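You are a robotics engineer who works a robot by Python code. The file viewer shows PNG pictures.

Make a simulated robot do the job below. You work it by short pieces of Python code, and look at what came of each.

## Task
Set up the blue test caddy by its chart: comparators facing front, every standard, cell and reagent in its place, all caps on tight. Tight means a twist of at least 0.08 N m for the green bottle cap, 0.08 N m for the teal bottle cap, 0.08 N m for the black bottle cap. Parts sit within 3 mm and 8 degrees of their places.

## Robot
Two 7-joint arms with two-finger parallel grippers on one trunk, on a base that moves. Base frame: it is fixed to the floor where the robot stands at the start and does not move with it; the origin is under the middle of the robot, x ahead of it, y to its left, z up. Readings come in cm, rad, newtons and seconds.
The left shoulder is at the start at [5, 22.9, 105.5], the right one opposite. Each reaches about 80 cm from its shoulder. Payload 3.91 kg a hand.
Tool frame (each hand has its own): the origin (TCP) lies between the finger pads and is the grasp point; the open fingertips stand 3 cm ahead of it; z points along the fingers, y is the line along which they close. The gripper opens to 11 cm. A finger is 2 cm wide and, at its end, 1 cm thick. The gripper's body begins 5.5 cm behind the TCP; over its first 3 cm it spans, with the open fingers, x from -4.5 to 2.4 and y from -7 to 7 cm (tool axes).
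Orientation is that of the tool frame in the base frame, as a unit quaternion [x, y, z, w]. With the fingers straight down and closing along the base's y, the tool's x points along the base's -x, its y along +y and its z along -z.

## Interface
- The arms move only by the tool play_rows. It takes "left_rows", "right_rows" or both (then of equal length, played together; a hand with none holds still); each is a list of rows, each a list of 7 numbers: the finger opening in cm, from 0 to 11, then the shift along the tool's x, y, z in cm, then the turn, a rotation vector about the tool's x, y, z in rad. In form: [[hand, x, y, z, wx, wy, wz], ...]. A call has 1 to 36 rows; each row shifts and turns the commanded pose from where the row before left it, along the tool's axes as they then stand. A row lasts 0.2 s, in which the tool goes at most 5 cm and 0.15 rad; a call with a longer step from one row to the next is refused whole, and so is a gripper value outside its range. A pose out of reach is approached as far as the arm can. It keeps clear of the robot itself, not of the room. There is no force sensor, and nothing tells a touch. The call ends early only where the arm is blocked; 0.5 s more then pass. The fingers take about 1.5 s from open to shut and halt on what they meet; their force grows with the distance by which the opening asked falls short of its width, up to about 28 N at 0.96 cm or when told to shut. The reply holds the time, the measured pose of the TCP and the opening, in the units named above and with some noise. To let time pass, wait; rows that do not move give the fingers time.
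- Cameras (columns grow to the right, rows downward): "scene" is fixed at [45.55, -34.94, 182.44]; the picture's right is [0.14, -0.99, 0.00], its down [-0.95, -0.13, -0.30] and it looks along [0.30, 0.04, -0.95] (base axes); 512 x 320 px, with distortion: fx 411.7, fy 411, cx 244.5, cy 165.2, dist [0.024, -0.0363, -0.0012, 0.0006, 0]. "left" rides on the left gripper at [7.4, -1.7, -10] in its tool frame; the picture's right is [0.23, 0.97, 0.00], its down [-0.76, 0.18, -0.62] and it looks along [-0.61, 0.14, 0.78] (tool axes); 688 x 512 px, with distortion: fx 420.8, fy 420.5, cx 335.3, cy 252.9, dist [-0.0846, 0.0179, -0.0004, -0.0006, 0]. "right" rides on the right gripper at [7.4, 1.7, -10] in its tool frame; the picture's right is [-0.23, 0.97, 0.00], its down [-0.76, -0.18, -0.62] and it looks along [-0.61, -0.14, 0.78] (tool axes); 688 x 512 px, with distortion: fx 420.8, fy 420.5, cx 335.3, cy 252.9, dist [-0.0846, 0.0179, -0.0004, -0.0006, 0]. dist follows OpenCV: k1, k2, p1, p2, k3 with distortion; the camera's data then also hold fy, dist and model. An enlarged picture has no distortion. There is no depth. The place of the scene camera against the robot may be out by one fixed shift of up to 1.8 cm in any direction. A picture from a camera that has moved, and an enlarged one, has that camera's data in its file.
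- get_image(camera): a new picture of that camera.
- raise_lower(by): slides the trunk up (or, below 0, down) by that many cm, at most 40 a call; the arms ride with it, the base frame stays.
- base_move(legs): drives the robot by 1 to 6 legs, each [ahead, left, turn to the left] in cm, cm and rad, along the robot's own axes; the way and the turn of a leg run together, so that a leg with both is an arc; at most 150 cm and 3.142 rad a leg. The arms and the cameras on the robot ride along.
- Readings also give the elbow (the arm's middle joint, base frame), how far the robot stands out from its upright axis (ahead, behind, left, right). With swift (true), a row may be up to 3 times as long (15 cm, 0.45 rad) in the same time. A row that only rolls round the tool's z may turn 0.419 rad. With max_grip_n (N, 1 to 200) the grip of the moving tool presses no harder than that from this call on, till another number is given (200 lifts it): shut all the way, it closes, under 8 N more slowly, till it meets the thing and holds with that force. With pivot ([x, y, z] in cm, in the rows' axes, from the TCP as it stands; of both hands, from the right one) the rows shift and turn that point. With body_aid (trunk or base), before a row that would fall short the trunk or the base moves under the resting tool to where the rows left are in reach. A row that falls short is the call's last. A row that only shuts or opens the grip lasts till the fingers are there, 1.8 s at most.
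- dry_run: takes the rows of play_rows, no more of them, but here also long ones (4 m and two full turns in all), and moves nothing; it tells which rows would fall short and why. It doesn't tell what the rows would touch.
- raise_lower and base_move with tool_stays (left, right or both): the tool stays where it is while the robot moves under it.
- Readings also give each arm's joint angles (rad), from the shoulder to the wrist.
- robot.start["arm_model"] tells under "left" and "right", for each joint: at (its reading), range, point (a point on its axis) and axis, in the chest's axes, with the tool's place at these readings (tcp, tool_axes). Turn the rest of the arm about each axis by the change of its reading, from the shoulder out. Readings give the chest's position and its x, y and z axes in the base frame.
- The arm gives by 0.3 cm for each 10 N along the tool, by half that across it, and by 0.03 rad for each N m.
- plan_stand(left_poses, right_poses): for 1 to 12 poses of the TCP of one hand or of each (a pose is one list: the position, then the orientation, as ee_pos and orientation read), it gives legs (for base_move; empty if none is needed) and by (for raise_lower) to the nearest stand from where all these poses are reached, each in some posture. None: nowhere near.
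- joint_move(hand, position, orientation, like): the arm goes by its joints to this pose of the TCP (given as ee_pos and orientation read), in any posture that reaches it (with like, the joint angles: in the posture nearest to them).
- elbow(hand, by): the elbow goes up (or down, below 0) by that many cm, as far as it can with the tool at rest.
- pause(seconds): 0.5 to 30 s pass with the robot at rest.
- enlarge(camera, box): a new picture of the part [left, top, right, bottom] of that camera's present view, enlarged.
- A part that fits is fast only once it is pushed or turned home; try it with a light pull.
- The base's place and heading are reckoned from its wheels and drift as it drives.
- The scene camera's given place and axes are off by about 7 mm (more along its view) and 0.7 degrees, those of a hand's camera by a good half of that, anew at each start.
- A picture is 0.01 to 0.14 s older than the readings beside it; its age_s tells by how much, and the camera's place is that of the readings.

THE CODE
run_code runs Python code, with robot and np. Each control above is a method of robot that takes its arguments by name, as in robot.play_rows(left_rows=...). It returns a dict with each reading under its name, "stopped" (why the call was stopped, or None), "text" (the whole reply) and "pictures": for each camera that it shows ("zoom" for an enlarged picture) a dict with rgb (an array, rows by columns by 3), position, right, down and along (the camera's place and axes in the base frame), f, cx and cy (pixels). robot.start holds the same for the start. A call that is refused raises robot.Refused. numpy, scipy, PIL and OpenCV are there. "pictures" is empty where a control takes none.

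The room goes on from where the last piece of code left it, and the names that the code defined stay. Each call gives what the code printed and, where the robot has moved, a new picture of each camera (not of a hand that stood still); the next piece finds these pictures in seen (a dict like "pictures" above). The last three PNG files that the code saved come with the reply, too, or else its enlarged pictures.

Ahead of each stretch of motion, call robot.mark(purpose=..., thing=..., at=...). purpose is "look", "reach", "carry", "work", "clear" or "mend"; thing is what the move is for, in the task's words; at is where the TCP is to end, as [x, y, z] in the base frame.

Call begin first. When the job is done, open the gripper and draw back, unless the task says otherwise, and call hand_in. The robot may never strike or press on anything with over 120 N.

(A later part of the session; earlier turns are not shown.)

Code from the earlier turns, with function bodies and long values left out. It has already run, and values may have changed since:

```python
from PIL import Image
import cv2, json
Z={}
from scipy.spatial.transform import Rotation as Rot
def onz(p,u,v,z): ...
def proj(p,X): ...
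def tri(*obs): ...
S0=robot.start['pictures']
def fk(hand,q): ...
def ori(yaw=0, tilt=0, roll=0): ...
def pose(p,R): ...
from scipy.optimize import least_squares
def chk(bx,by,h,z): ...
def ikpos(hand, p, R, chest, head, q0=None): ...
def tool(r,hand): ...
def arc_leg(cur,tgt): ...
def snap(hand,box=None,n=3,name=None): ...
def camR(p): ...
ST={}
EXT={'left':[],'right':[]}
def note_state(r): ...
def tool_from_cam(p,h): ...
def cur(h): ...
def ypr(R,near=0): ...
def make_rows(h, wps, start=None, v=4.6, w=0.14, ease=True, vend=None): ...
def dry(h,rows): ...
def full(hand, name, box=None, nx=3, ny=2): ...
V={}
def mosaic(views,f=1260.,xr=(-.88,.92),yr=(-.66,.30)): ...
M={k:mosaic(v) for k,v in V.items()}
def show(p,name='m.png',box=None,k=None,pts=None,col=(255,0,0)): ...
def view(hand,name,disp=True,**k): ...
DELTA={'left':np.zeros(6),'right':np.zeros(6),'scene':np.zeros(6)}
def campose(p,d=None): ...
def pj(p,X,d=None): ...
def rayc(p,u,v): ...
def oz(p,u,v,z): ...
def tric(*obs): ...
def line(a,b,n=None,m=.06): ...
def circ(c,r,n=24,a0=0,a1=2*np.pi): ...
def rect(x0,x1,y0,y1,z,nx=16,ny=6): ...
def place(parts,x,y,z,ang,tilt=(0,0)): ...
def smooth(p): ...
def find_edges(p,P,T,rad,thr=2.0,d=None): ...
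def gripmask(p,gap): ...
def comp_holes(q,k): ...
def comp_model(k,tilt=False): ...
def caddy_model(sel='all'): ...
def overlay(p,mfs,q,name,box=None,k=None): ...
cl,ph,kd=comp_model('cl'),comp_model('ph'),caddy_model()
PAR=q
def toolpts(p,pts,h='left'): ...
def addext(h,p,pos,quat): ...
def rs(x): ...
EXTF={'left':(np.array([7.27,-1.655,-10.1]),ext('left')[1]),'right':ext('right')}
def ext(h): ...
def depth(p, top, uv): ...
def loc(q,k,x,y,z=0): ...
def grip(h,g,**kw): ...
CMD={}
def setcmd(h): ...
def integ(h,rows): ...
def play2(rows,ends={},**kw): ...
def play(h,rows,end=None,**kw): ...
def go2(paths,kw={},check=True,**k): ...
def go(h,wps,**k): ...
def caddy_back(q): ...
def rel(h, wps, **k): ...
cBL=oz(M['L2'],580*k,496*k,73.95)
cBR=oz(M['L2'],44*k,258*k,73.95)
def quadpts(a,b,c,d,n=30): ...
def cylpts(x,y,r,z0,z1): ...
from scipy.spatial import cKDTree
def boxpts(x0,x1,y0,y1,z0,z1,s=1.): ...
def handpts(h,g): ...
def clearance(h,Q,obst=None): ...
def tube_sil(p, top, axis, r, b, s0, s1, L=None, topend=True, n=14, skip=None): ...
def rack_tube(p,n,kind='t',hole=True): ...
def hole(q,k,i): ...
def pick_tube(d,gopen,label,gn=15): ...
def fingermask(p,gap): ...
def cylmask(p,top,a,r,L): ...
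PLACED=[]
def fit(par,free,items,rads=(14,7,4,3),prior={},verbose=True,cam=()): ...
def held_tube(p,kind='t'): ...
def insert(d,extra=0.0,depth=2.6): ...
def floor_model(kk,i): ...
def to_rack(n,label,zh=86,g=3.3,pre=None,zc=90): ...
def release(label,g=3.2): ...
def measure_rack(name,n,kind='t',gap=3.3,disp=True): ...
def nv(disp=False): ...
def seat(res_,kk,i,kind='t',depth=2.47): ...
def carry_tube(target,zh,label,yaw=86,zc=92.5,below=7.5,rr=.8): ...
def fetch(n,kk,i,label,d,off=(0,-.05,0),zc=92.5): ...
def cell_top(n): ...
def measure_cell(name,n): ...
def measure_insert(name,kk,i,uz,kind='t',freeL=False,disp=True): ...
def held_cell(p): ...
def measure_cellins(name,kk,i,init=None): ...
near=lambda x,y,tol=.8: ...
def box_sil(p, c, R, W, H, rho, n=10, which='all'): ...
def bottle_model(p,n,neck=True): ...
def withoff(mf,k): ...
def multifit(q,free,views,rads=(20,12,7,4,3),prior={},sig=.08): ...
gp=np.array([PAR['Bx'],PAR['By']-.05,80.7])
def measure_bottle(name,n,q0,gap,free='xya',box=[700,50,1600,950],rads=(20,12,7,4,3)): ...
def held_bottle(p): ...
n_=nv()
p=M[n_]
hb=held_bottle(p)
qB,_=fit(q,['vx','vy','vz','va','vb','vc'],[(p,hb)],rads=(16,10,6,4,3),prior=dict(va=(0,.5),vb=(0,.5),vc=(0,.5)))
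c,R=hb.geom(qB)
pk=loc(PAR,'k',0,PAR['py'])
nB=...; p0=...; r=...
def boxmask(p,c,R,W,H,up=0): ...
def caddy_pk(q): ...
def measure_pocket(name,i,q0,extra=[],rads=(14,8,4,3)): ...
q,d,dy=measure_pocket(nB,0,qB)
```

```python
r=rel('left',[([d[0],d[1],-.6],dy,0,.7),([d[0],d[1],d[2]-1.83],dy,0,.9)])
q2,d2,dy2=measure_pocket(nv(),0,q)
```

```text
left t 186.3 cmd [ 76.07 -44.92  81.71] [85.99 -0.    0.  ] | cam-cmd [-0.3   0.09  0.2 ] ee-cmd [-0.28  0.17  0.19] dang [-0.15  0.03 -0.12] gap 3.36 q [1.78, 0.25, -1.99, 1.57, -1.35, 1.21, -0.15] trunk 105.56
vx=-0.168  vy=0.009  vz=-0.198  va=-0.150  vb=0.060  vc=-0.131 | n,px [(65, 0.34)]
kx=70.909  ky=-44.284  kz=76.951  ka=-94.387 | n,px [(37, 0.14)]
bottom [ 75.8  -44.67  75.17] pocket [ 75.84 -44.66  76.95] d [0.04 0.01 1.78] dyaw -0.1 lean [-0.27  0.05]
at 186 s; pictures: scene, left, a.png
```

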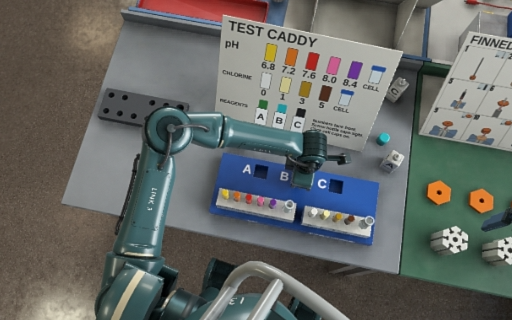

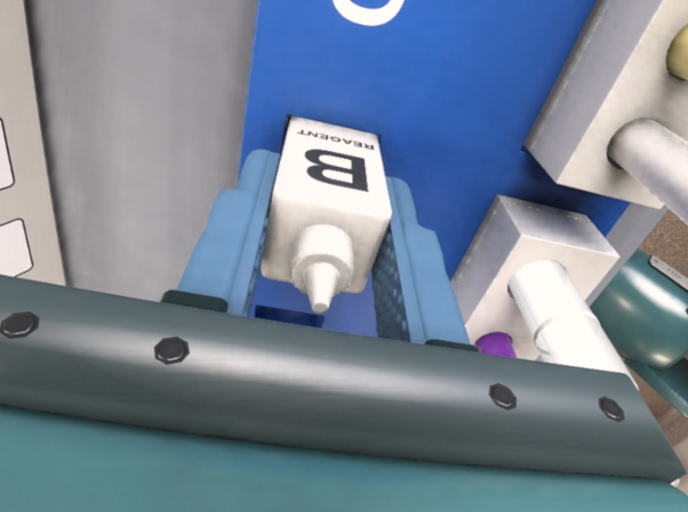

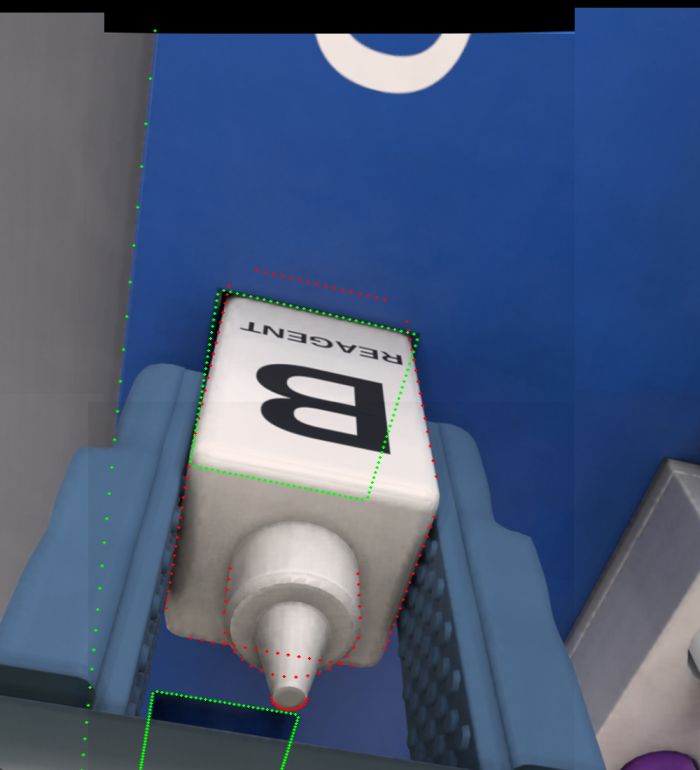

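```python
# tie the scene camera to the present frame using the caddy, rack and chart
k=1/0.485;s=S0['scene']
sc=dict(Z['caddy']);sc['hand']='scene'
kd=caddy_model()
qq=dict(PAR)
DELTA['scene']=np.zeros(6)
Zc=[Z['caddy'],Z['pock'],Z['comp']]
q0=dict(PAR);q0.update(clx=63.935,cly=-7.679,clz=78.47,cla=-94.397,phx=73.633,phy=-7.763,phz=78.47,pha=78.555)
_,D=fit(q0,[],[(Z['caddy'],kd),(Z['comp'],cl),(Z['comp'],ph)],rads=(9,6,4,3),cam=('scene',))
DELTA['scene']=D['scene']
for n in('topright','topleft','back','green','all'): Z[n]['hand']='scene'
print('nb chart BL',oz(M['R1'],619*k,468*k,73.9).round(1),oz(Z['right'],322,181,73.9).round(1),'R2',oz(M['R2'],*pj(M['R2'],oz(M['R1'],619*k,468*k,73.9))[0],73.9).round(1))
print('nb foot back-left',oz(Z['C'],366,105,74.1).round(1))
for z_ in(95,100,105): print('nb top-left',z_,oz(Z['topright'],499,113,z_).round(1))
print('rim right end',oz(Z['C'],335,88,73.9).round(1),'top',[oz(Z['C'],366,38,z_).round(1) for z_ in(77,78,79)])
print('C',oz(Z['C'],213,255,73.9).round(1),oz(Z['C'],266,130,83.3).round(1),'A',oz(Z['teal'],296,180,83.3).round(1),'teal',oz(Z['teal'],207,75,77).round(1))
p=M['L10']
# rim height: back-projected at known x
def on_plane(p,u,v,n,c):
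    o,d=rayc(p,u,v);n=np.array(n,float);return o+d*((np.array(c)-o)@n)/(d@n)
nr=[np.cos(np.radians(4.6)),-np.sin(np.radians(4.6)),0]
print('rim top',on_plane(p,1090*k,163*k,nr,[116.7,-30.9,0]).round(1),on_plane(p,800*k,345*k,nr,[116.7,-30.9,0]).round(1))
show(p,'a.png',[1100,600,2268,1150]);Image.fromarray(snap('scene',[260,0,440,110])['rgb']).resize((1024,640)).save('b.png')
```

```text
| n,px [(284, 0.14), (164, 0.23), (188, 0.26)]
scene [-0.269  0.626  0.589] [0.078 0.038 0.627]
nb chart BL [ 94.4 -76.7  73.9] [ 93.9 -77.4  73.9] R2 [ 94.4 -76.7  73.9]
nb foot back-left [112.8 -78.4  74.1]
nb top-left 95 [112.9 -80.9  95. ]
nb top-left 100 [109.  -78.2 100. ]
nb top-left 105 [105.1 -75.5 105. ]
rim right end [113.7 -76.8  73.9] top [array([115.1, -77.2,  77. ]), array([114.4, -76.8,  78. ]), array([113.7, -76.4,  79. ])]
C [102.7 -70.3  73.9] [104.9 -69.7  83.3] A [ 83.4 -68.7  83.3] teal [ 90.3 -66.9  77. ]
rim top [118.3 -10.8  77.9] [117.  -26.9  78.6]
at 186 s; pictures: a.png, b.png
```

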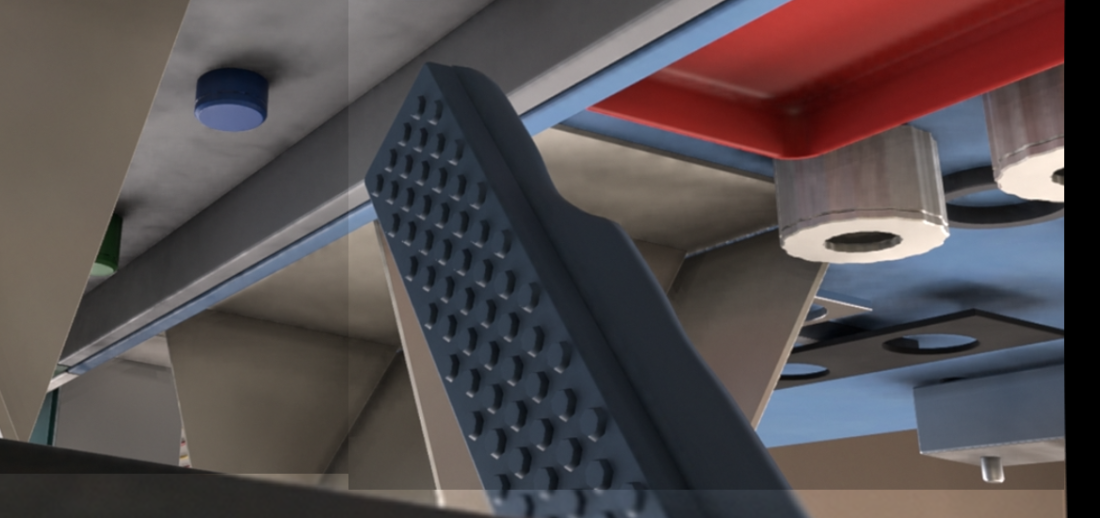

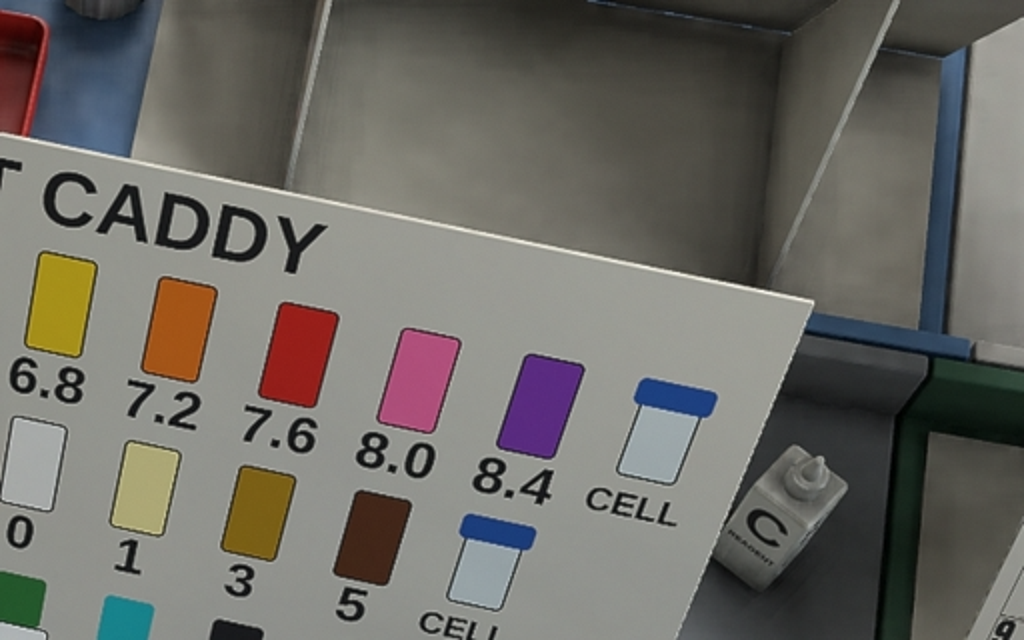

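```python
a=snap('scene',[270,110,370,195],name='wristL');b=snap('scene',[130,90,330,215],name='armL');c=snap('scene',[440,170,512,270])
qL=ST['left_joint angles'];Rc=np.array(ST['chest axes']).T;chp=np.array(ST['chest position'])
t,R_,pts=fk('left',qL);W=Rc@pts[5]+chp;E=Rc@pts[3]+chp;print(W,E)
tp,tR=cur('left')
for z_,nm in((a,'a.png'),(b,'b.png')):
    print('cm per px at wrist',((W-campose(z_)[0])@campose(z_)[1][:,2])/z_['f']/2)
    show(z_,nm,None,2,[(pj(z_,[W,E]),(255,0,0)),(pj(z_,tp+np.array([[7.4,-1.3,-10],[2.4,7,-5.5],[-4.5,7,-5.5],[2.4,-7,-5.5],[-4.5,-7,-5.5]])@tR.T),(0,255,0))])
```

```text
[ 75.79462758 -44.80500048 100.99633154] [ 71.55811458 -16.81893582 111.14164552]
cm per px at wrist 0.027658566305282677
cm per px at wrist 0.040667412631118054
at 186 s; pictures: a.png, b.png
```

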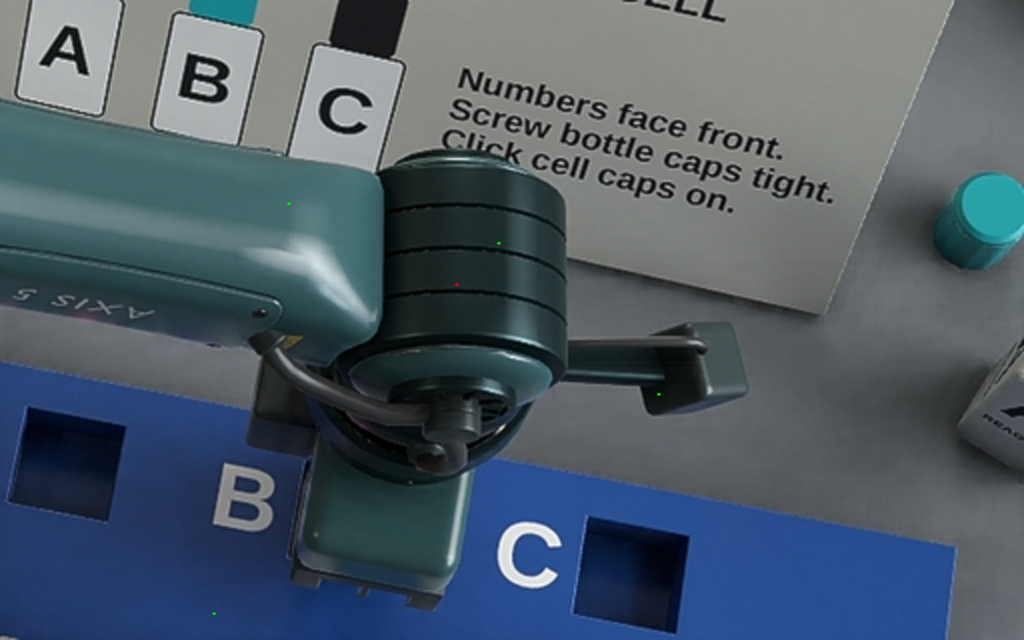

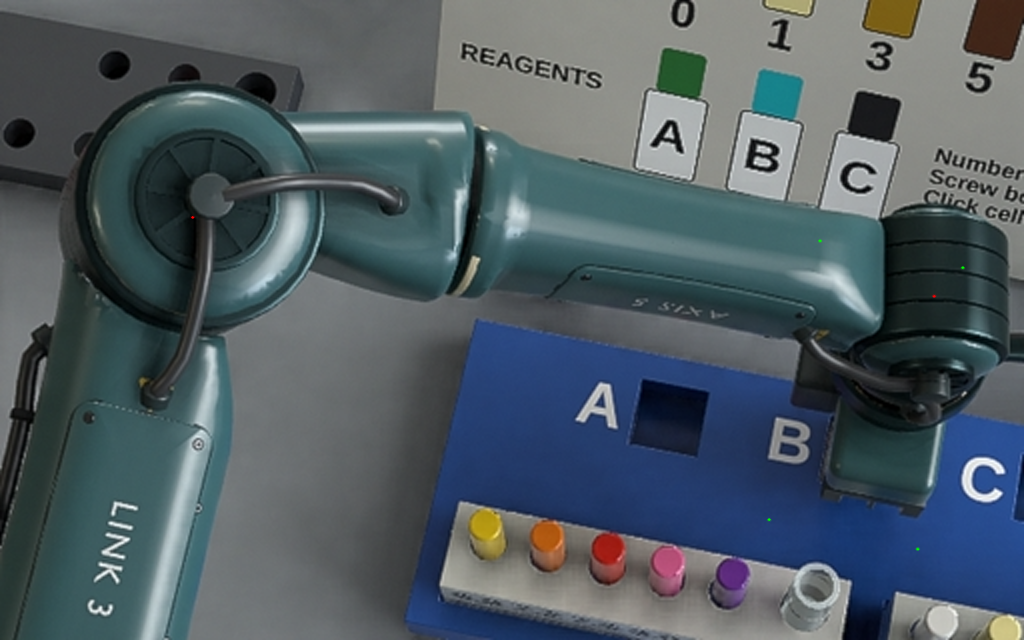

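```python
A_=lambda *a:np.array(a,float)
def tripts(a,b,c,n=40):
    u,v=np.meshgrid(np.linspace(0,1,n),np.linspace(0,1,n));m=(u+v<=1);u=u[m][:,None];v=v[m][:,None];return a+u*(b-a)+v*(c-a)
eu=(cBR-cBL)/np.linalg.norm(cBR-cBL);eb=A_(-eu[1],eu[0],0)   # along the chart, and backwards
def chart_obst(BL,eu,eb,W=42.5):
    up=eb*15.3+A_(0,0,26.2);P=[quadpts(BL,BL+eu*W,BL+eu*W+up,BL+up,90)]
    for s_ in(8.2,W-8.2):
        f=BL+eu*s_;P.append(tripts(f,f+eb*17.2,f+up*.85))
    return np.vstack(P)
ENV={'chart':chart_obst(cBL,eu,eb),'chart2':chart_obst(A_(94.3,-77,73.95),A_(-.075,-.997,0),A_(.997,-.075,0)),
 'chart3':chart_obst(A_(136,-76,73.95),A_(.08,.997,0),A_(-.997,.08,0)),
 'rim':np.vstack([quadpts(A_(120.3,13,z0_),A_(110.2,-115,z0_),A_(110.2+dx,-115,78.1),A_(120.3+dx,13,78.1),200)[::5] for z0_,dx in((73.9,0),(78.1,2.5))]),
 'cells':np.vstack([cylpts(c[0],c[1],PAR['r'+k_],79.7,c[2]-2.45+PAR['L'+k_]) for c,k_ in PLACED])}
TREES={k:cKDTree(v) for k,v in ENV.items()}
def hand_spheres(h,g):
    cy=-1.4 if h=='left' else 1.4;S=[];n=[]
    def add(P,r,nm):
        for p_ in P: S.append(list(p_)+[r]);n.append(nm)
    add([[x,s*(g/2+.5),z] for s in(1,-1) for x in(-.5,.5) for z in(2.5,1.8)],.55,'tip')
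    add([[x,s*(g/2+.8),z] for s in(1,-1) for x in(-.4,.4) for z in(.8,-.5,-2,-3.5,-5)],.85,'finger')
    yb=max(5.7,g/2+1.7)
    add([[x,y,z] for x in(-1.7,0,1.7) for y in np.linspace(-yb+.7,yb-.7,7) for z in(-6.2,-8.2,-10.3)],.85,'body')
    add([[-3.7,y,z] for y in(-1.5,0,1.5) for z in(-6.5,-8.5,-10.5)],.95,'plug')
    add([[0,0,-12.5],[0,0,-15]],3.9,'flange');add([[0,0,-19]],5.,'wrist')
    add([[8.3,cy,-11.3]],2.3,'cam');add([[3.5,cy/2,-12.5],[5.5,cy,-12.5]],1.5,'cam')
    return np.array(S),n
def arm_clear(h,p,R,g,E=None,Sh=None,trees=None,table=True):
    S,n=hand_spheres(h,g);C=S[:,:3]@R.T+p;r=S[:,3];n=list(n)
    if E is not None:
        W=p-19*R[:,2];t=np.linspace(.1,1,12)[:,None];C=np.vstack([C,W+t*(E-W),[E]]);r=np.r_[r,np.full(12,3.7),5.5];n+=['fore']*12+['elbow']
        if Sh is not None: C=np.vstack([C,E+t*(Sh-E)]);r=np.r_[r,np.full(12,4.8)];n+=['upper']*12
    out={}
    for k_,tr in (trees or TREES).items():
        d=tr.query(C)[0]-r;i=d.argmin();out[k_]=(round(float(d[i]),1),n[i])
    if table:
        m=np.array([x not in('tip','finger') for x in n]);d=np.where(m,C[:,2]-r-73.95,99);i=d.argmin();out['table']=(round(float(d[i]),1),n[i])
    return out
def elbow_guess(h,W,Sh,sw=15):
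    v=W-Sh;L=np.linalg.norm(v);u=v/L;a=(31.06**2-30.07**2+L*L)/(2*L);b=np.sqrt(max(31.06**2-a*a,0))
    side=np.cross([0,0,1],u)*(1 if h=='left' else -1);side/=np.linalg.norm(side);upv=np.cross(u,side)*(1 if h=='left' else -1)
    return Sh+a*u+b*(np.cos(np.radians(sw))*side+np.sin(np.radians(sw))*upv),L
def scan(h,p,g,Sh,yaws,tilts,top=6):
    out=[]
    for y in yaws:
        for t in tilts:
            R=ori(y,t);E,L=elbow_guess(h,p-19*R[:,2],Sh)
            if L>59.5: continue
            c=arm_clear(h,p,R,g,E,Sh);m=min(v[0] for v in c.values());out.append((m,y,t,round(L,1),{k:v for k,v in c.items() if v[0]<4}))
    out.sort(key=lambda a:-a[0])
    for o in out[:top]: print(o)
print('C orientation',oz(Z['C'],213,255,73.9).round(2),oz(Z['C'],165,221,73.9).round(2),oz(Z['C'],241,117,80.85).round(2),oz(Z['C'],291,152,80.85).round(2))
for Sh in(A_(48,-68,105),A_(48,-74,105)):
    print('green',Sh);scan('right',A_(110.0,-57.5,77.5),4.2,Sh,range(-175,-90,5),range(-60,-15,5))
    print('C');scan('right',A_(105,-69.8,80.5),5,Sh,[-32,-212,-122,-302],range(-60,61,5))
```

```text
C orientation [102.67 -70.32  73.9 ] [104.38 -67.7   73.9 ] [107.01 -69.3   80.85] [105.31 -71.87  80.85]
green [ 48. -68. 105.]
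(1.0, -125, -35, np.float64(57.0), {'chart': (1.1, 'wrist'), 'rim': (1.0, 'tip')})
(1.0, -120, -55, np.float64(56.8), {'chart': (2.3, 'finger'), 'chart2': (1.7, 'wrist'), 'rim': (1.0, 'finger'), 'table': (3.3, 'plug')})
(1.0, -120, -50, np.float64(56.9), {'chart': (2.1, 'body'), 'chart2': (2.6, 'wrist'), 'rim': (1.0, 'finger'), 'table': (3.9, 'plug')})
(1.0, -120, -45, np.float64(57.1), {'chart': (1.8, 'body'), 'chart2': (3.6, 'wrist'), 'rim': (1.0, 'finger')})
(1.0, -120, -40, np.float64(57.4), {'chart': (1.5, 'body'), 'rim': (1.0, 'finger')})
(1.0, -120, -35, np.float64(57.8), {'chart': (1.4, 'body'), 'rim': (1.0, 'finger')})
C
(2.4, -302, 5, np.float64(56.5), {'chart': (3.1, 'wrist'), 'chart2': (2.4, 'cam')})
(2.3, -122, -5, np.float64(56.5), {'chart': (3.1, 'wrist'), 'chart2': (2.3, 'plug')})
(2.3, -302, 10, np.float64(55.7), {'chart2': (2.3, 'cam')})
(2.1, -122, 0, np.float64(57.3), {'chart': (2.1, 'wrist'), 'chart2': (3.1, 'plug')})
(2.1, -302, 0, np.float64(57.3), {'chart': (2.1, 'wrist'), 'chart2': (2.5, 'cam')})
(2.0, -212, 0, np.float64(57.3), {'chart': (2.1, 'wrist'), 'chart2': (2.0, 'body')})
green [ 48. -74. 105.]
(1.1, -120, -30, np.float64(58.9), {'chart': (1.2, 'fore'), 'rim': (1.1, 'finger')})
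(1.0, -125, -35, np.float64(57.5), {'chart': (1.1, 'wrist'), 'rim': (1.0, 'tip')})
(1.0, -120, -55, np.float64(56.8), {'chart': (2.3, 'finger'), 'chart2': (1.7, 'wrist'), 'rim': (1.0, 'finger'), 'table': (3.3, 'plug')})
(1.0, -120, -50, np.float64(57.0), {'chart': (2.1, 'body'), 'chart2': (2.6, 'wrist'), 'rim': (1.0, 'finger'), 'table': (3.9, 'plug')})
(1.0, -120, -45, np.float64(57.3), {'chart': (1.8, 'body'), 'chart2': (3.6, 'wrist'), 'rim': (1.0, 'finger')})
(1.0, -120, -40, np.float64(57.7), {'chart': (1.5, 'body'), 'rim': (1.0, 'finger')})
C
(2.4, -302, 5, np.float64(56.5), {'chart': (3.1, 'wrist'), 'chart2': (2.4, 'cam')})
(2.3, -122, -5, np.float64(56.5), {'chart': (3.1, 'wrist'), 'chart2': (2.3, 'plug')})
(2.3, -302, 10, np.float64(55.6), {'chart2': (2.3, 'cam')})
(2.1, -122, 0, np.float64(57.4), {'chart': (2.1, 'wrist'), 'chart2': (3.1, 'plug')})
(2.1, -302, 0, np.float64(57.4), {'chart': (2.1, 'wrist'), 'chart2': (2.5, 'cam')})
(2.0, -212, 0, np.float64(57.4), {'chart': (2.1, 'wrist'), 'chart2': (2.0, 'body')})
at 186 s; pictures: none, as the robot has not moved
```

```python
print('legs',onz(S0['right'],201,114,0).round(1),onz(S0['right'],180,119,0).round(1),onz(S0['right'],491,68,0).round(1),onz(S0['left'],337,43,0).round(1))
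print('white thing start',[onz(S0['left'],675,478,z_).round(0) for z_ in(0,30)])
print('basket',[onz(V['L15'][0],637,376,z_).round(0) for z_ in(0,30)],[onz(V['L3'][0],577,366,z_).round(0) for z_ in(0,30)],[onz(V['L3'][0],610,356,z_).round(0) for z_ in(0,30)],[onz(V['L3'][0],685,425,z_).round(0) for z_ in(0,30)])
Rc=np.array(ST['chest axes']).T;b0=A_(*ST['robot x, y, heading'][:2],0)
def body(X): return (Rc.T@(np.array(X)-b0)).round(1)
X=tri((V['L8'][0],552,322),(V['L33'][0],568,262)) if False else None
n1=near(66.6,-48.6,.5)[0];n2=near(65.94,-57.57,.5)[0];n3=near(67.33,-38.5,.5)[0];print(n1,n2,n3)
for nm,obs in dict(label=[(V[n1][0],568,262),(V[n2][0],532,308),(V[n3][0],616,192)],kneeL=[(V[n1][0],465,208),(V[n2][0],447,258),(V[n3][0],500,142)]).items():
    X,e=tri(*obs);print(nm,X,e,body(X))
Image.fromarray(np.hstack([V[n1][0]['rgb'][:380,400:],V[n2][0]['rgb'][:380,400:],V[n3][0]['rgb'][:380,400:],V['L11'][0]['rgb'][:380,:200]])).save('a.png')
```

```text
legs [ 60.9 -69.    0. ] [ 60.7 -75.7  -0. ] [66.8 13.3  0. ] [65.3 12.9  0. ]
white thing start [array([277., 309.,  -0.]), array([216., 231.,  30.])]
basket [array([-49., 115.,   0.]), array([-4., 79., 30.])] [array([-54., 101.,   0.]), array([-17.,  64.,  30.])] [array([-64.,  93.,   0.]), array([-25.,  58.,  30.])] [array([-140.,  141.,    0.]), array([-77.,  92.,  30.])]
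L31 L40 L28
label [ 33.59 -28.1   58.75] [0.07, 0.04, 0.08] [ 1.4  8.3 58.8]
kneeL [ 44.48 -28.05  49.39] [0.51, 0.61, 0.11] [11.9 11.2 49.4]
at 186 s; pictures: a.png
```

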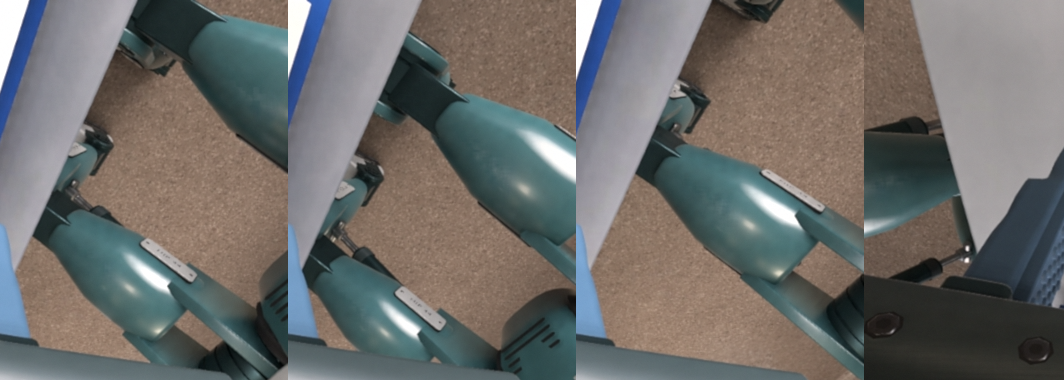

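```python
M['R2']['mask']=fingermask(M['R2'],11);M['R1']['mask']=fingermask(M['R1'],11)
print(oz(M['L1'],*pj(M['L1'],[83.4,-68.7,83.3])[0],83.3))
a=oz(Z['teal'],262,151,80.85);b=oz(Z['teal'],327,190,80.85);print(a,b,np.degrees(np.arctan2(*(b-a)[1::-1])))
q=dict(PAR);q.update(Ax=83.4,Ay=-68.7,Aa=np.degrees(np.arctan2(*(b-a)[1::-1]))+90)
q,_=fit(q,['Ax','Ay','Aa'],[(Z['teal'],bottle_model(Z['teal'],'A'))],rads=(10,6,4,3))
q,its=multifit(q,['Ax','Ay','Aa'],[(k_,bottle_model(M[k_],'A')) for k_ in('L1','R1','R2')],rads=(14,8,5,3),sig=.2)
PAR.update({k:q[k] for k in('Ax','Ay','Aa')})
ims=[]
for (p_,mf) in its:
    c=pj(p_,[q['Ax'],q['Ay'],78])[0];overlay(p_,[mf],q,'t.png',[c[0]-150,c[1]-150,c[0]+150,c[1]+150],1.2);im=np.array(Image.open('t.png'));o=np.zeros((362,362,3),'u1');o[:im.shape[0],:im.shape[1]]=im;ims.append(o)
Image.fromarray(np.hstack(ims)).save('t.png')
qc=dict(PAR);qc.update(Cx=104.9,Cy=-69.8,Ca=-33)
qc,_=fit(qc,['Cx','Cy','Ca'],[(Z['C'],bottle_model(Z['C'],'C'))],rads=(8,5,3,3));PAR.update({k:qc[k] for k in('Cx','Cy','Ca')})
overlay(Z['C'],[bottle_model(Z['C'],'C')],qc,'c.png',[120,70,350,290],2)
```

```text
[ 83.4 -68.7  83.3]
[ 85.45372486 -68.11177439  80.85      ] [ 84.02703859 -70.9053413   80.85      ] -117.05359059519942
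Ax=83.380  Ay=-68.767  Aa=-26.569 | n,px [(93, 0.23)]
Ax=83.487  Ay=-68.724  Aa=-26.701  L1ox=-0.061  L1oy=-0.067  L1oz=-0.072  R1ox=-0.004  R1oy=0.038  R1oz=-0.019  R2ox=0.065  R2oy=0.028  R2oz=0.168 | n,px [(67, 0.4), (105, 0.31), (51, 0.33)]
Cx=104.893  Cy=-69.642  Ca=-36.987 | n,px [(108, 0.27)]
at 186 s; pictures: t.png, c.png
```

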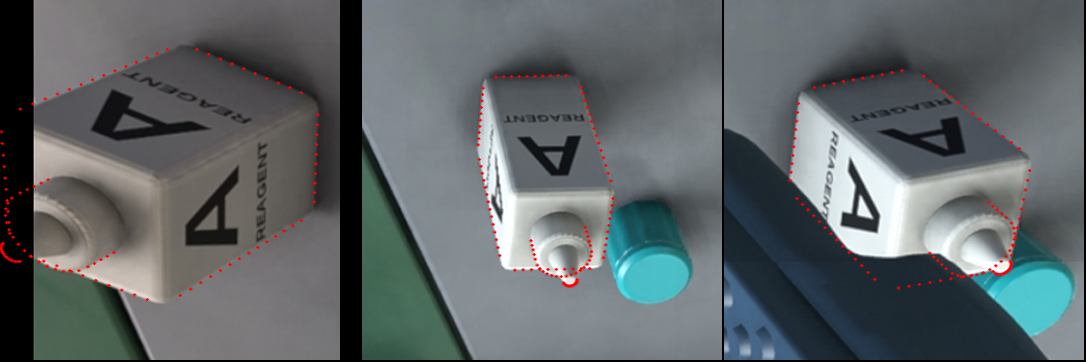

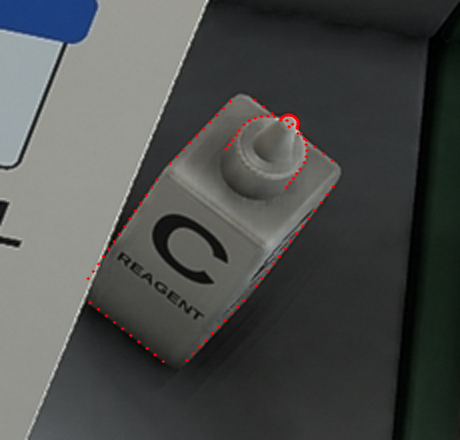

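```python
def path_clear(h,Q,Sh=None,trees=None,sw=15):
    best={}
    for i in range(len(Q)-1):
        for t in(0,.5,1):
            q_=Q[i]*(1-t)+Q[i+1]*t;R=ori(*q_[3:6]);E=None
            if Sh is not None: E,_=elbow_guess(h,q_[:3]-19*R[:,2],Sh,sw)
            for k_,v in arm_clear(h,q_[:3],R,q_[6],E,Sh,trees).items():
                if k_ not in best or v[0]<best[k_][0]: best[k_]=v+(i,)
    return {k:v for k,v in best.items() if v[0]<8}
def shoulder(h):
    return np.array(ST['chest position'])+np.array(ST['chest axes']).T@[5,22.9 if h=='left' else -22.9,0]
release('reagent bottle B',5.2)
p0=CMD['left'][0];gA=A_(PAR['Ax'],PAR['Ay'],80.7)
wl=[(p0+[0,0,6.5],86,5.2,2.5),(p0+[2,10,13],95,5.2),([80,-10,99],110,5.2)]
wr=[([72,-77,99],-70,8),(gA+[-.5,-.3,11],-113,5.6),(gA+[0,0,6.8],-116.7,5.4,2.2)]
print(path_clear('right',make_rows('right',wr,start=CMD['right'])[2],shoulder('right')))
robot.mark(purpose='reach',thing='reagent bottle A',at=gA.round(1).tolist())
r=go2({'left':wl,'right':wr})
rc=[2]
def rv(disp=False):
    rc[0]+=1;n='R%d'%rc[0];view('right',n,disp=disp);return n
if r: nA=rv(True)
```

```text
left t 187.1 cmd [ 76.07 -44.92  81.71] [85.99 -0.    0.  ] | cam-cmd [-0.21  0.11  0.27] ee-cmd [-0.33  0.11  0.32] dang [-0.12 -0.1  -0.06] gap 5.2 q [1.78, 0.25, -1.99, 1.57, -1.35, 1.21, -0.16] trunk 105.56
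{}
left t 190.4 cmd [ 80. -10.  99.] [110.  -0.  -0.] | cam-cmd [0.   0.2  0.33] ee-cmd [-0.04  0.18  0.33] dang [-0.2  -0.14 -0.2 ] gap 5.2 q [2.26, 1.22, -2.0, 1.79, -1.3, 1.74, -0.42] trunk 105.56
right t 190.4 cmd [ 83.49 -68.72  87.5 ] [-116.7   -0.     0. ] | cam-cmd [ 0.33  0.01 -0.03] ee-cmd [ 0.21 -0.09 -0.12] dang [0.2  0.21 0.17] gap 5.51 q [1.78, 0.38, -1.97, 1.01, -1.24, 1.41, -0.8] trunk 105.56
at 190 s; pictures: scene, right, left, R3.png
```

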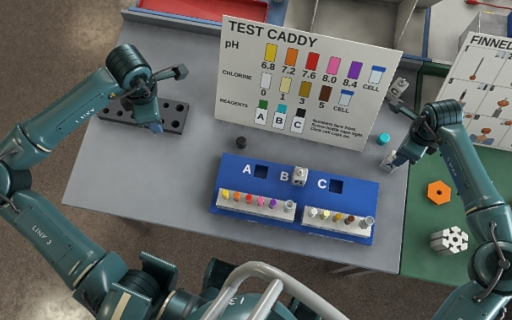

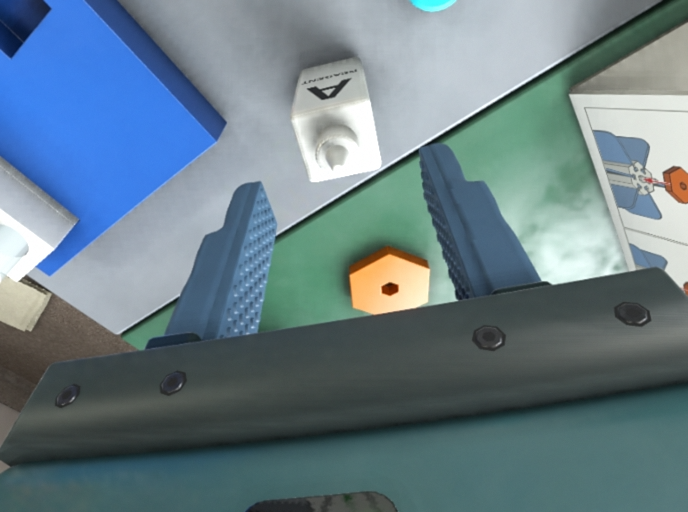

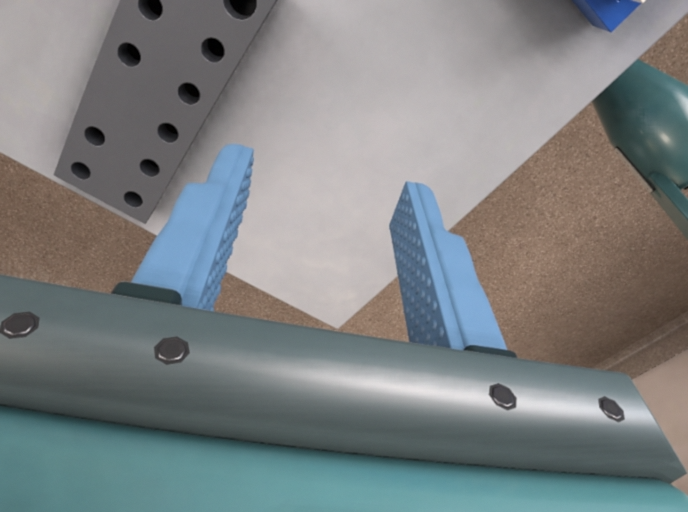

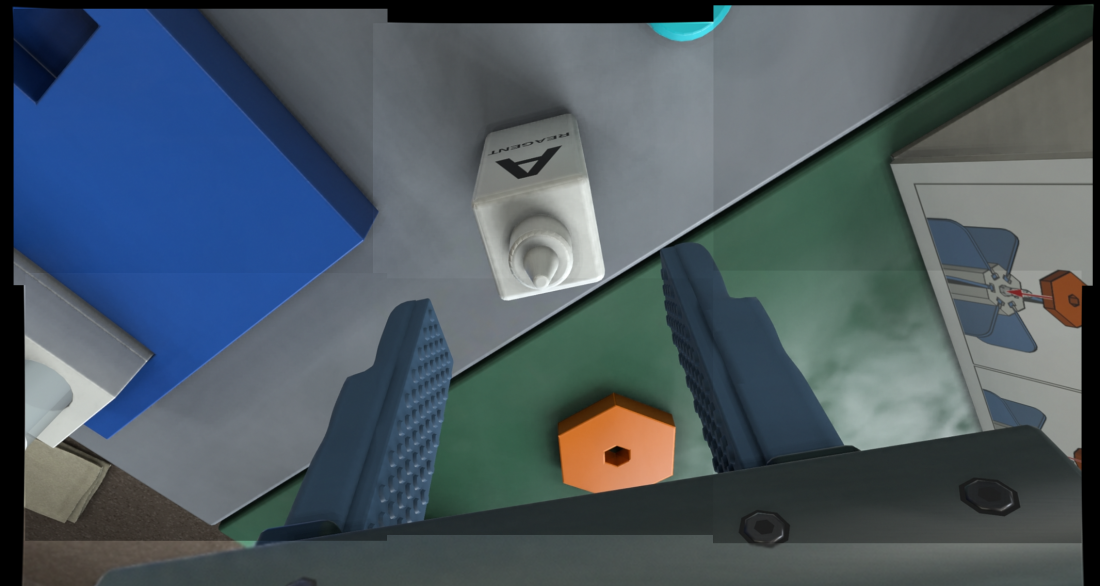

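```python
z=snap('right',[0,240,130,340]);Image.fromarray(z['rgb']).save('c.png')
print([oz(M['R3'],70*k,490*k,z_).round(0) for z_ in(0,20,40,60)])
ims=[]
for k_,g in(('R2',11),('R3',5.51)):
    row=[]
    for s_ in(-1,1):
        p=M[k_];uv=pj(p,toolpts(p,[[.964,s_*(g/2+.057),3],[-.964,s_*(g/2+.057),3]],'right'))
        c=uv[:2].mean(0);b=[c[0]-110,c[1]-110,c[0]+110,c[1]+110]
        show(p,'t.png',b,2.4,uv);row.append(np.array(Image.open('t.png'))[:520,:520]);print(k_,s_,np.array(b).astype(int),uv.round(1).tolist())
    ims.append(np.hstack(row))
Image.fromarray(np.vstack(ims)).save('t.png')
print([e[0].round(2) for e in EXT['right']],EXTF['right'][0],DELTA['right'])
```

```text
[array([-60., -73.,   0.]), array([-29., -71.,  20.]), array([  1., -69.,  40.]), array([ 31., -67.,  60.])]
R2 -1 [605 617 825 837] [[683.5, 666.2], [746.8, 789.2]]
R2 1 [1503  431 1723  651] [[1614.4, 465.4], [1612.6, 616.8]]
R3 -1 [ 810  575 1030  795] [[895.2, 620.5], [944.9, 749.7]]
R3 1 [1263  480 1483  700] [[1365.2, 519.1], [1382.2, 662.6]]
[array([  7.16,   1.65, -10.01]), array([  7.11,   1.6 , -10.01])] [  7.13638898   1.62565373 -10.01216999] [-0.32872886 -0.00411347 -0.53822618  0.00448358 -0.00061044  0.00244339]
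at 190 s; pictures: c.png, t.png
```

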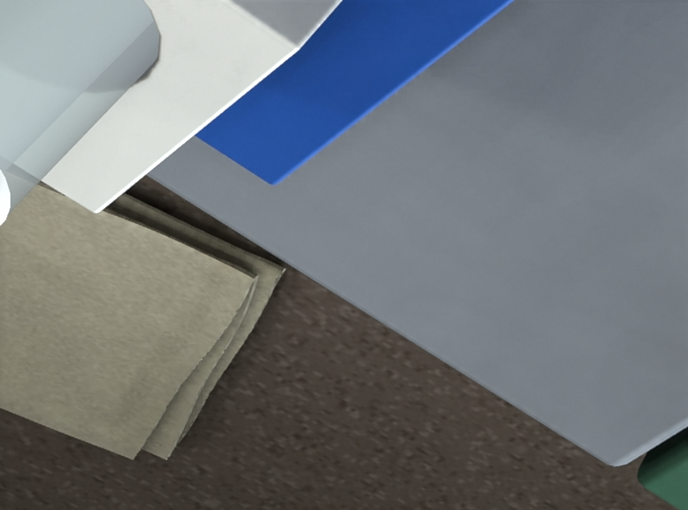

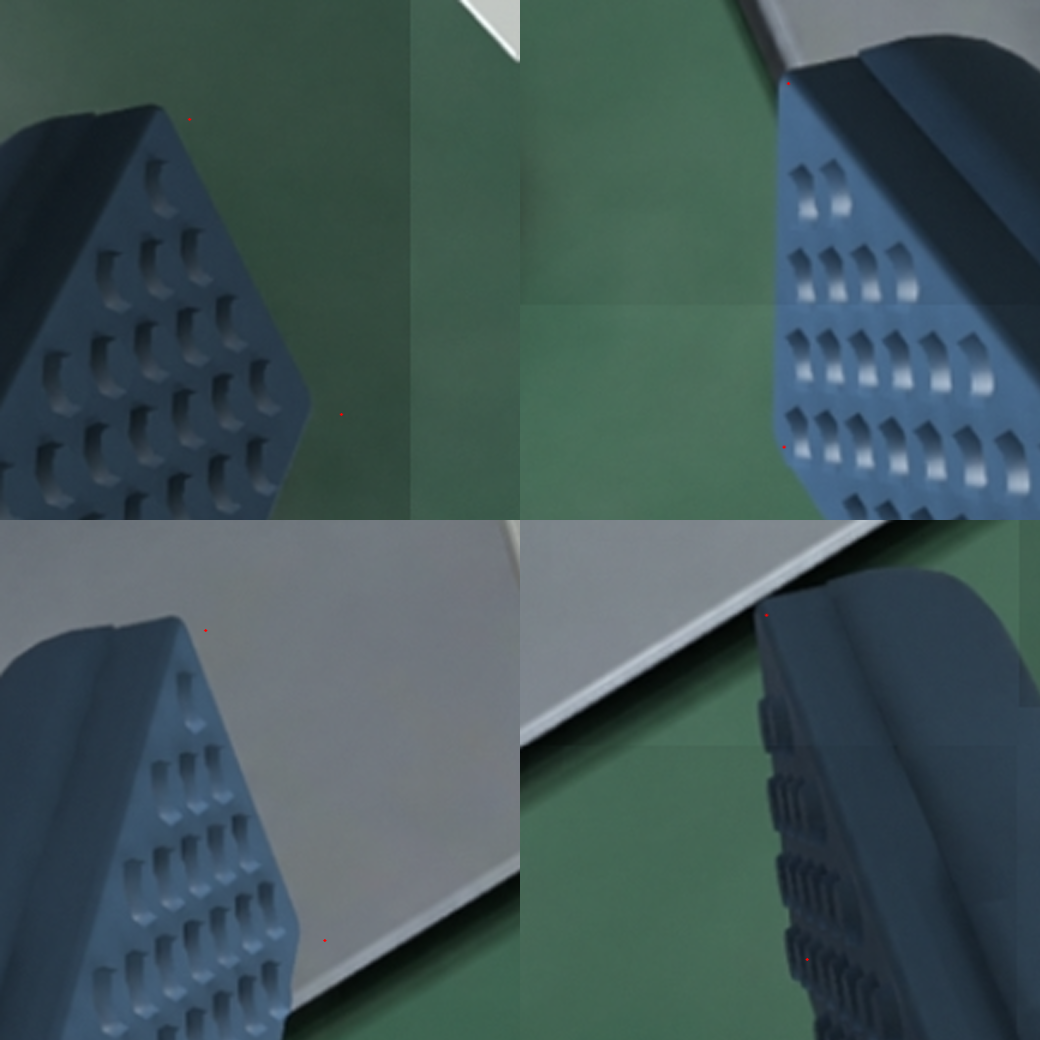

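```python
M['R3']['mask']=fingermask(M['R3'],5.5)
def calib(h,q,views,free=[],rads=(14,8,5,3),sig=.08):
    q=dict(q);pr={};fr=list(free);its=[]
    for k_,mf in views:
        for c in('ox','oy','oz'):
            if k_+c not in pr: q[k_+c]=0.;pr[k_+c]=(0,sig/2);fr.append(k_+c)
        its.append((M[k_],withoff(mf,k_)))
    return fit(q,fr,its,rads=rads,prior=pr,cam=(h,))+(its,)
def caddy_nos(q):
    return place(rect(-q['Lk']/2,q['Lk']/2,-q['Wk']/2,q['Wk']/2,0,50,24)+sum([rect(i*10-1.79,i*10+1.79,q['py']-1.79,q['py']+1.79,0,9,9) for i in(-1,0,1)],[]),q['kx'],q['ky'],q['kz'],q['ka'])
PAR.update(kx=70.88,ky=-44.31,kz=76.95,ka=-94.38)
vw=[('R1',kd),('R2',caddy_nos),('R3',caddy_nos)]+[(k_,bottle_model(M[k_],'A')) for k_ in('R1','R2','R3')]
q,D,its=calib('right',PAR,vw,free=['Ax','Ay','Aa'],rads=(20,12,7,4,3))
DELTA['right']=D['right']
obs=[('R2',11,-1,[605,617],(161,104),(312,405)),('R2',11,1,[1503,431],(781-520,72),(776-520,438)),('R3',5.51,-1,[810,575],(180,615-520),(300,932-520)),('R3',5.51,1,[1263,480],(756-520,603-520),None)]
Rm=EXTF['right'][1]
def rs(x):
    out=[]
    for k_,g,s_,o,a,b in obs:
        p=M[k_];R=camR(p)@Rm.T;tp=p['position']-R@x[:3]
        for uv,sx in((a,1),(b,-1)):
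            if uv is None: continue
            out+=list(pj(p,tp+R@np.array([sx*.964,s_*(g/2+.057),3]))[0]-(np.array(o)+(np.array(uv)+.5)/2.4-.5))
    return np.array(out)
r_=least_squares(rs,[7.14,1.63,-10]);print(r_.x.round(3),r_.fun.round(1))
tp,tR=tool(ST,'right');print(tR.T@(M['R3']['position']-tp))
overlay(M['R3'],[its[2][1],its[5][1]],q,'t.png')
```

```text
Ax=83.337  Ay=-68.719  Aa=-27.200  R1ox=-0.030  R1oy=-0.012  R1oz=-0.185  R2ox=0.072  R2oy=-0.030  R2oz=0.071  R3ox=-0.017  R3oy=0.019  R3oz=0.071 | n,px [(153, 0.68), (33, 0.55), (44, 0.52), (107, 0.84), (58, 0.5), (92, 0.91)]
right [-0.464  0.794 -0.084] [1.446 0.076 0.101]
[ 7.59   1.933 -9.927] [-0.2  1.9  0.7  2.7 -1.1 -3.1  0.2 -1.   0.9  1.   1.2  1.4 -1.4 -2.1]
[  7.27162619   1.68675649 -10.10382131]
at 190 s; pictures: t.png
```

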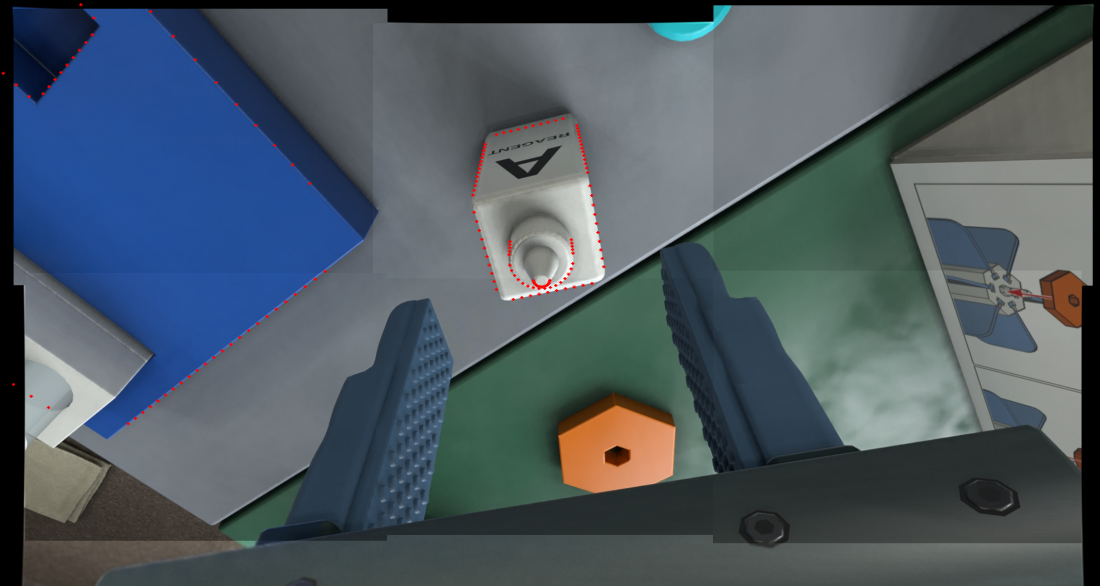

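```python
EXTF['right']=(np.array([7.2,1.66,-10.05]),EXTF['right'][1])
def rs2(d):
    out=[]
    for k_,g,s_,o,a,b in obs:
        p=M[k_]
        for uv,sx in((a,1),(b,-1)):
            if uv is None: continue
            out+=list(pj(p,toolpts(p,[[sx*.964,s_*(g/2+.057),3]],'right'),d)[0]-(np.array(o)+(np.array(uv)+.5)/2.4-.5))
    return np.r_[out,d[3:]/.004]
r_=least_squares(rs2,np.zeros(6));print(r_.x.round(4),r_.fun.round(1))
DELTA['right']=r_.x
ims=[]
overlay(M['R3'],[caddy_nos,bottle_model(M['R3'],'A')],PAR,'a.png',[0,0,1400,1000])
overlay(M['R1'],[kd,bottle_model(M['R1'],'A')],PAR,'b.png',[1100,0,2268,1000])
```

```text
[-0.2874  0.0158 -0.3153  0.0017  0.0021 -0.0006] [-0.9  0.4  0.5 -0.5  0.4 -0.2  0.1  0.5  0.3  0.7  0.6 -0.6 -0.9 -0.3
  0.4  0.5 -0.2]
at 190 s; pictures: a.png, b.png
```

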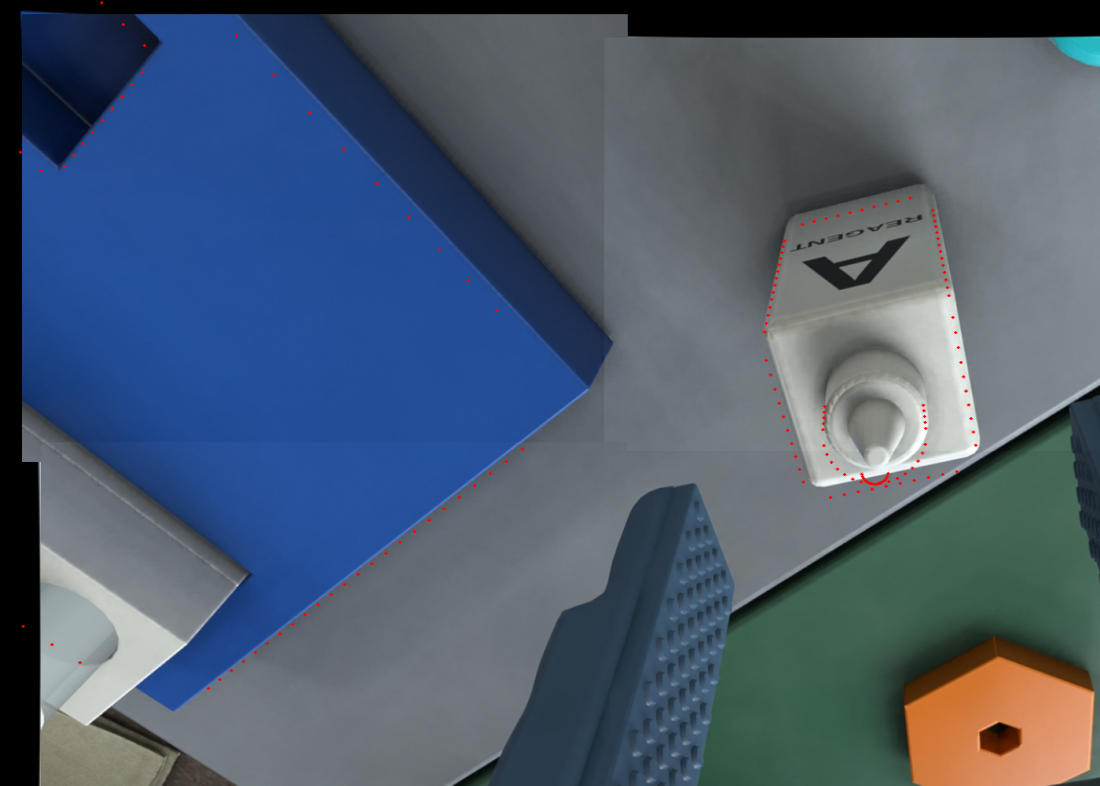

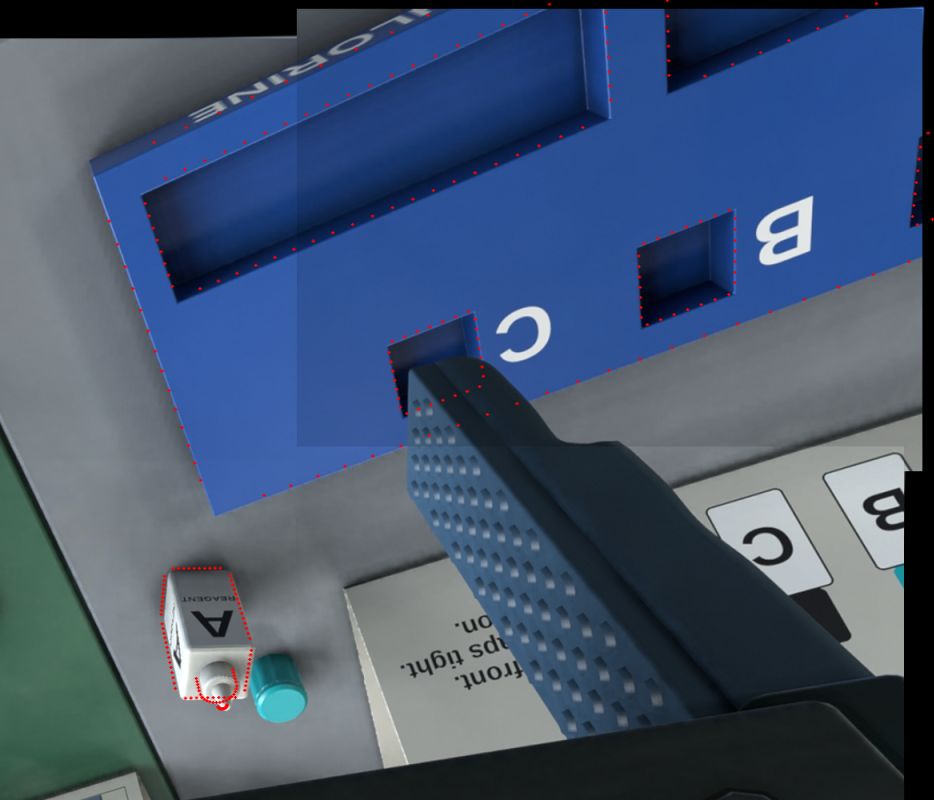

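```python
q=dict(PAR)
for k_,ms in(('R1',[kd,bottle_model(M['R1'],'A')]),('R2',[caddy_nos,bottle_model(M['R2'],'A')]),('R3',[caddy_nos,bottle_model(M['R3'],'A')])):
    q_,_=multifit(PAR,[],[(k_,m_) for m_ in ms],rads=(24,14,8,5,3),sig=.5)
q=dict(PAR);q.update(Ax=PAR['Ax']+q_['R3ox'],Ay=PAR['Ay']+q_['R3oy'],Az=73.9+q_['R3oz'])
q=measure_bottle('R3','A',q,5.5,free='xyaz',rads=(8,5,3))
tp,tR=tool_from_cam(M['R3'],'right');d=np.array([q['Ax'],q['Ay'],q['Az']+6.8])-tp;dy=q['Aa']-90-ypr(tR,-117)[0];print(d,dy)
```

```text
R1ox=0.242  R1oy=0.062  R1oz=-0.237 | n,px [(147, 0.71), (96, 1.26)]
R2ox=0.093  R2oy=-0.046  R2oz=0.316 | n,px [(24, 0.65), (50, 0.31)]
R3ox=0.162  R3oy=0.104  R3oz=-0.201 | n,px [(34, 0.86), (97, 0.84)]
Ax=83.672  Ay=-68.556  Aa=-26.943  Az=73.847 | n,px [(99, 0.29)]
[-0.0895183   0.20208708 -6.78419377] -0.43896313344095006
at 190 s; pictures: b.png
```

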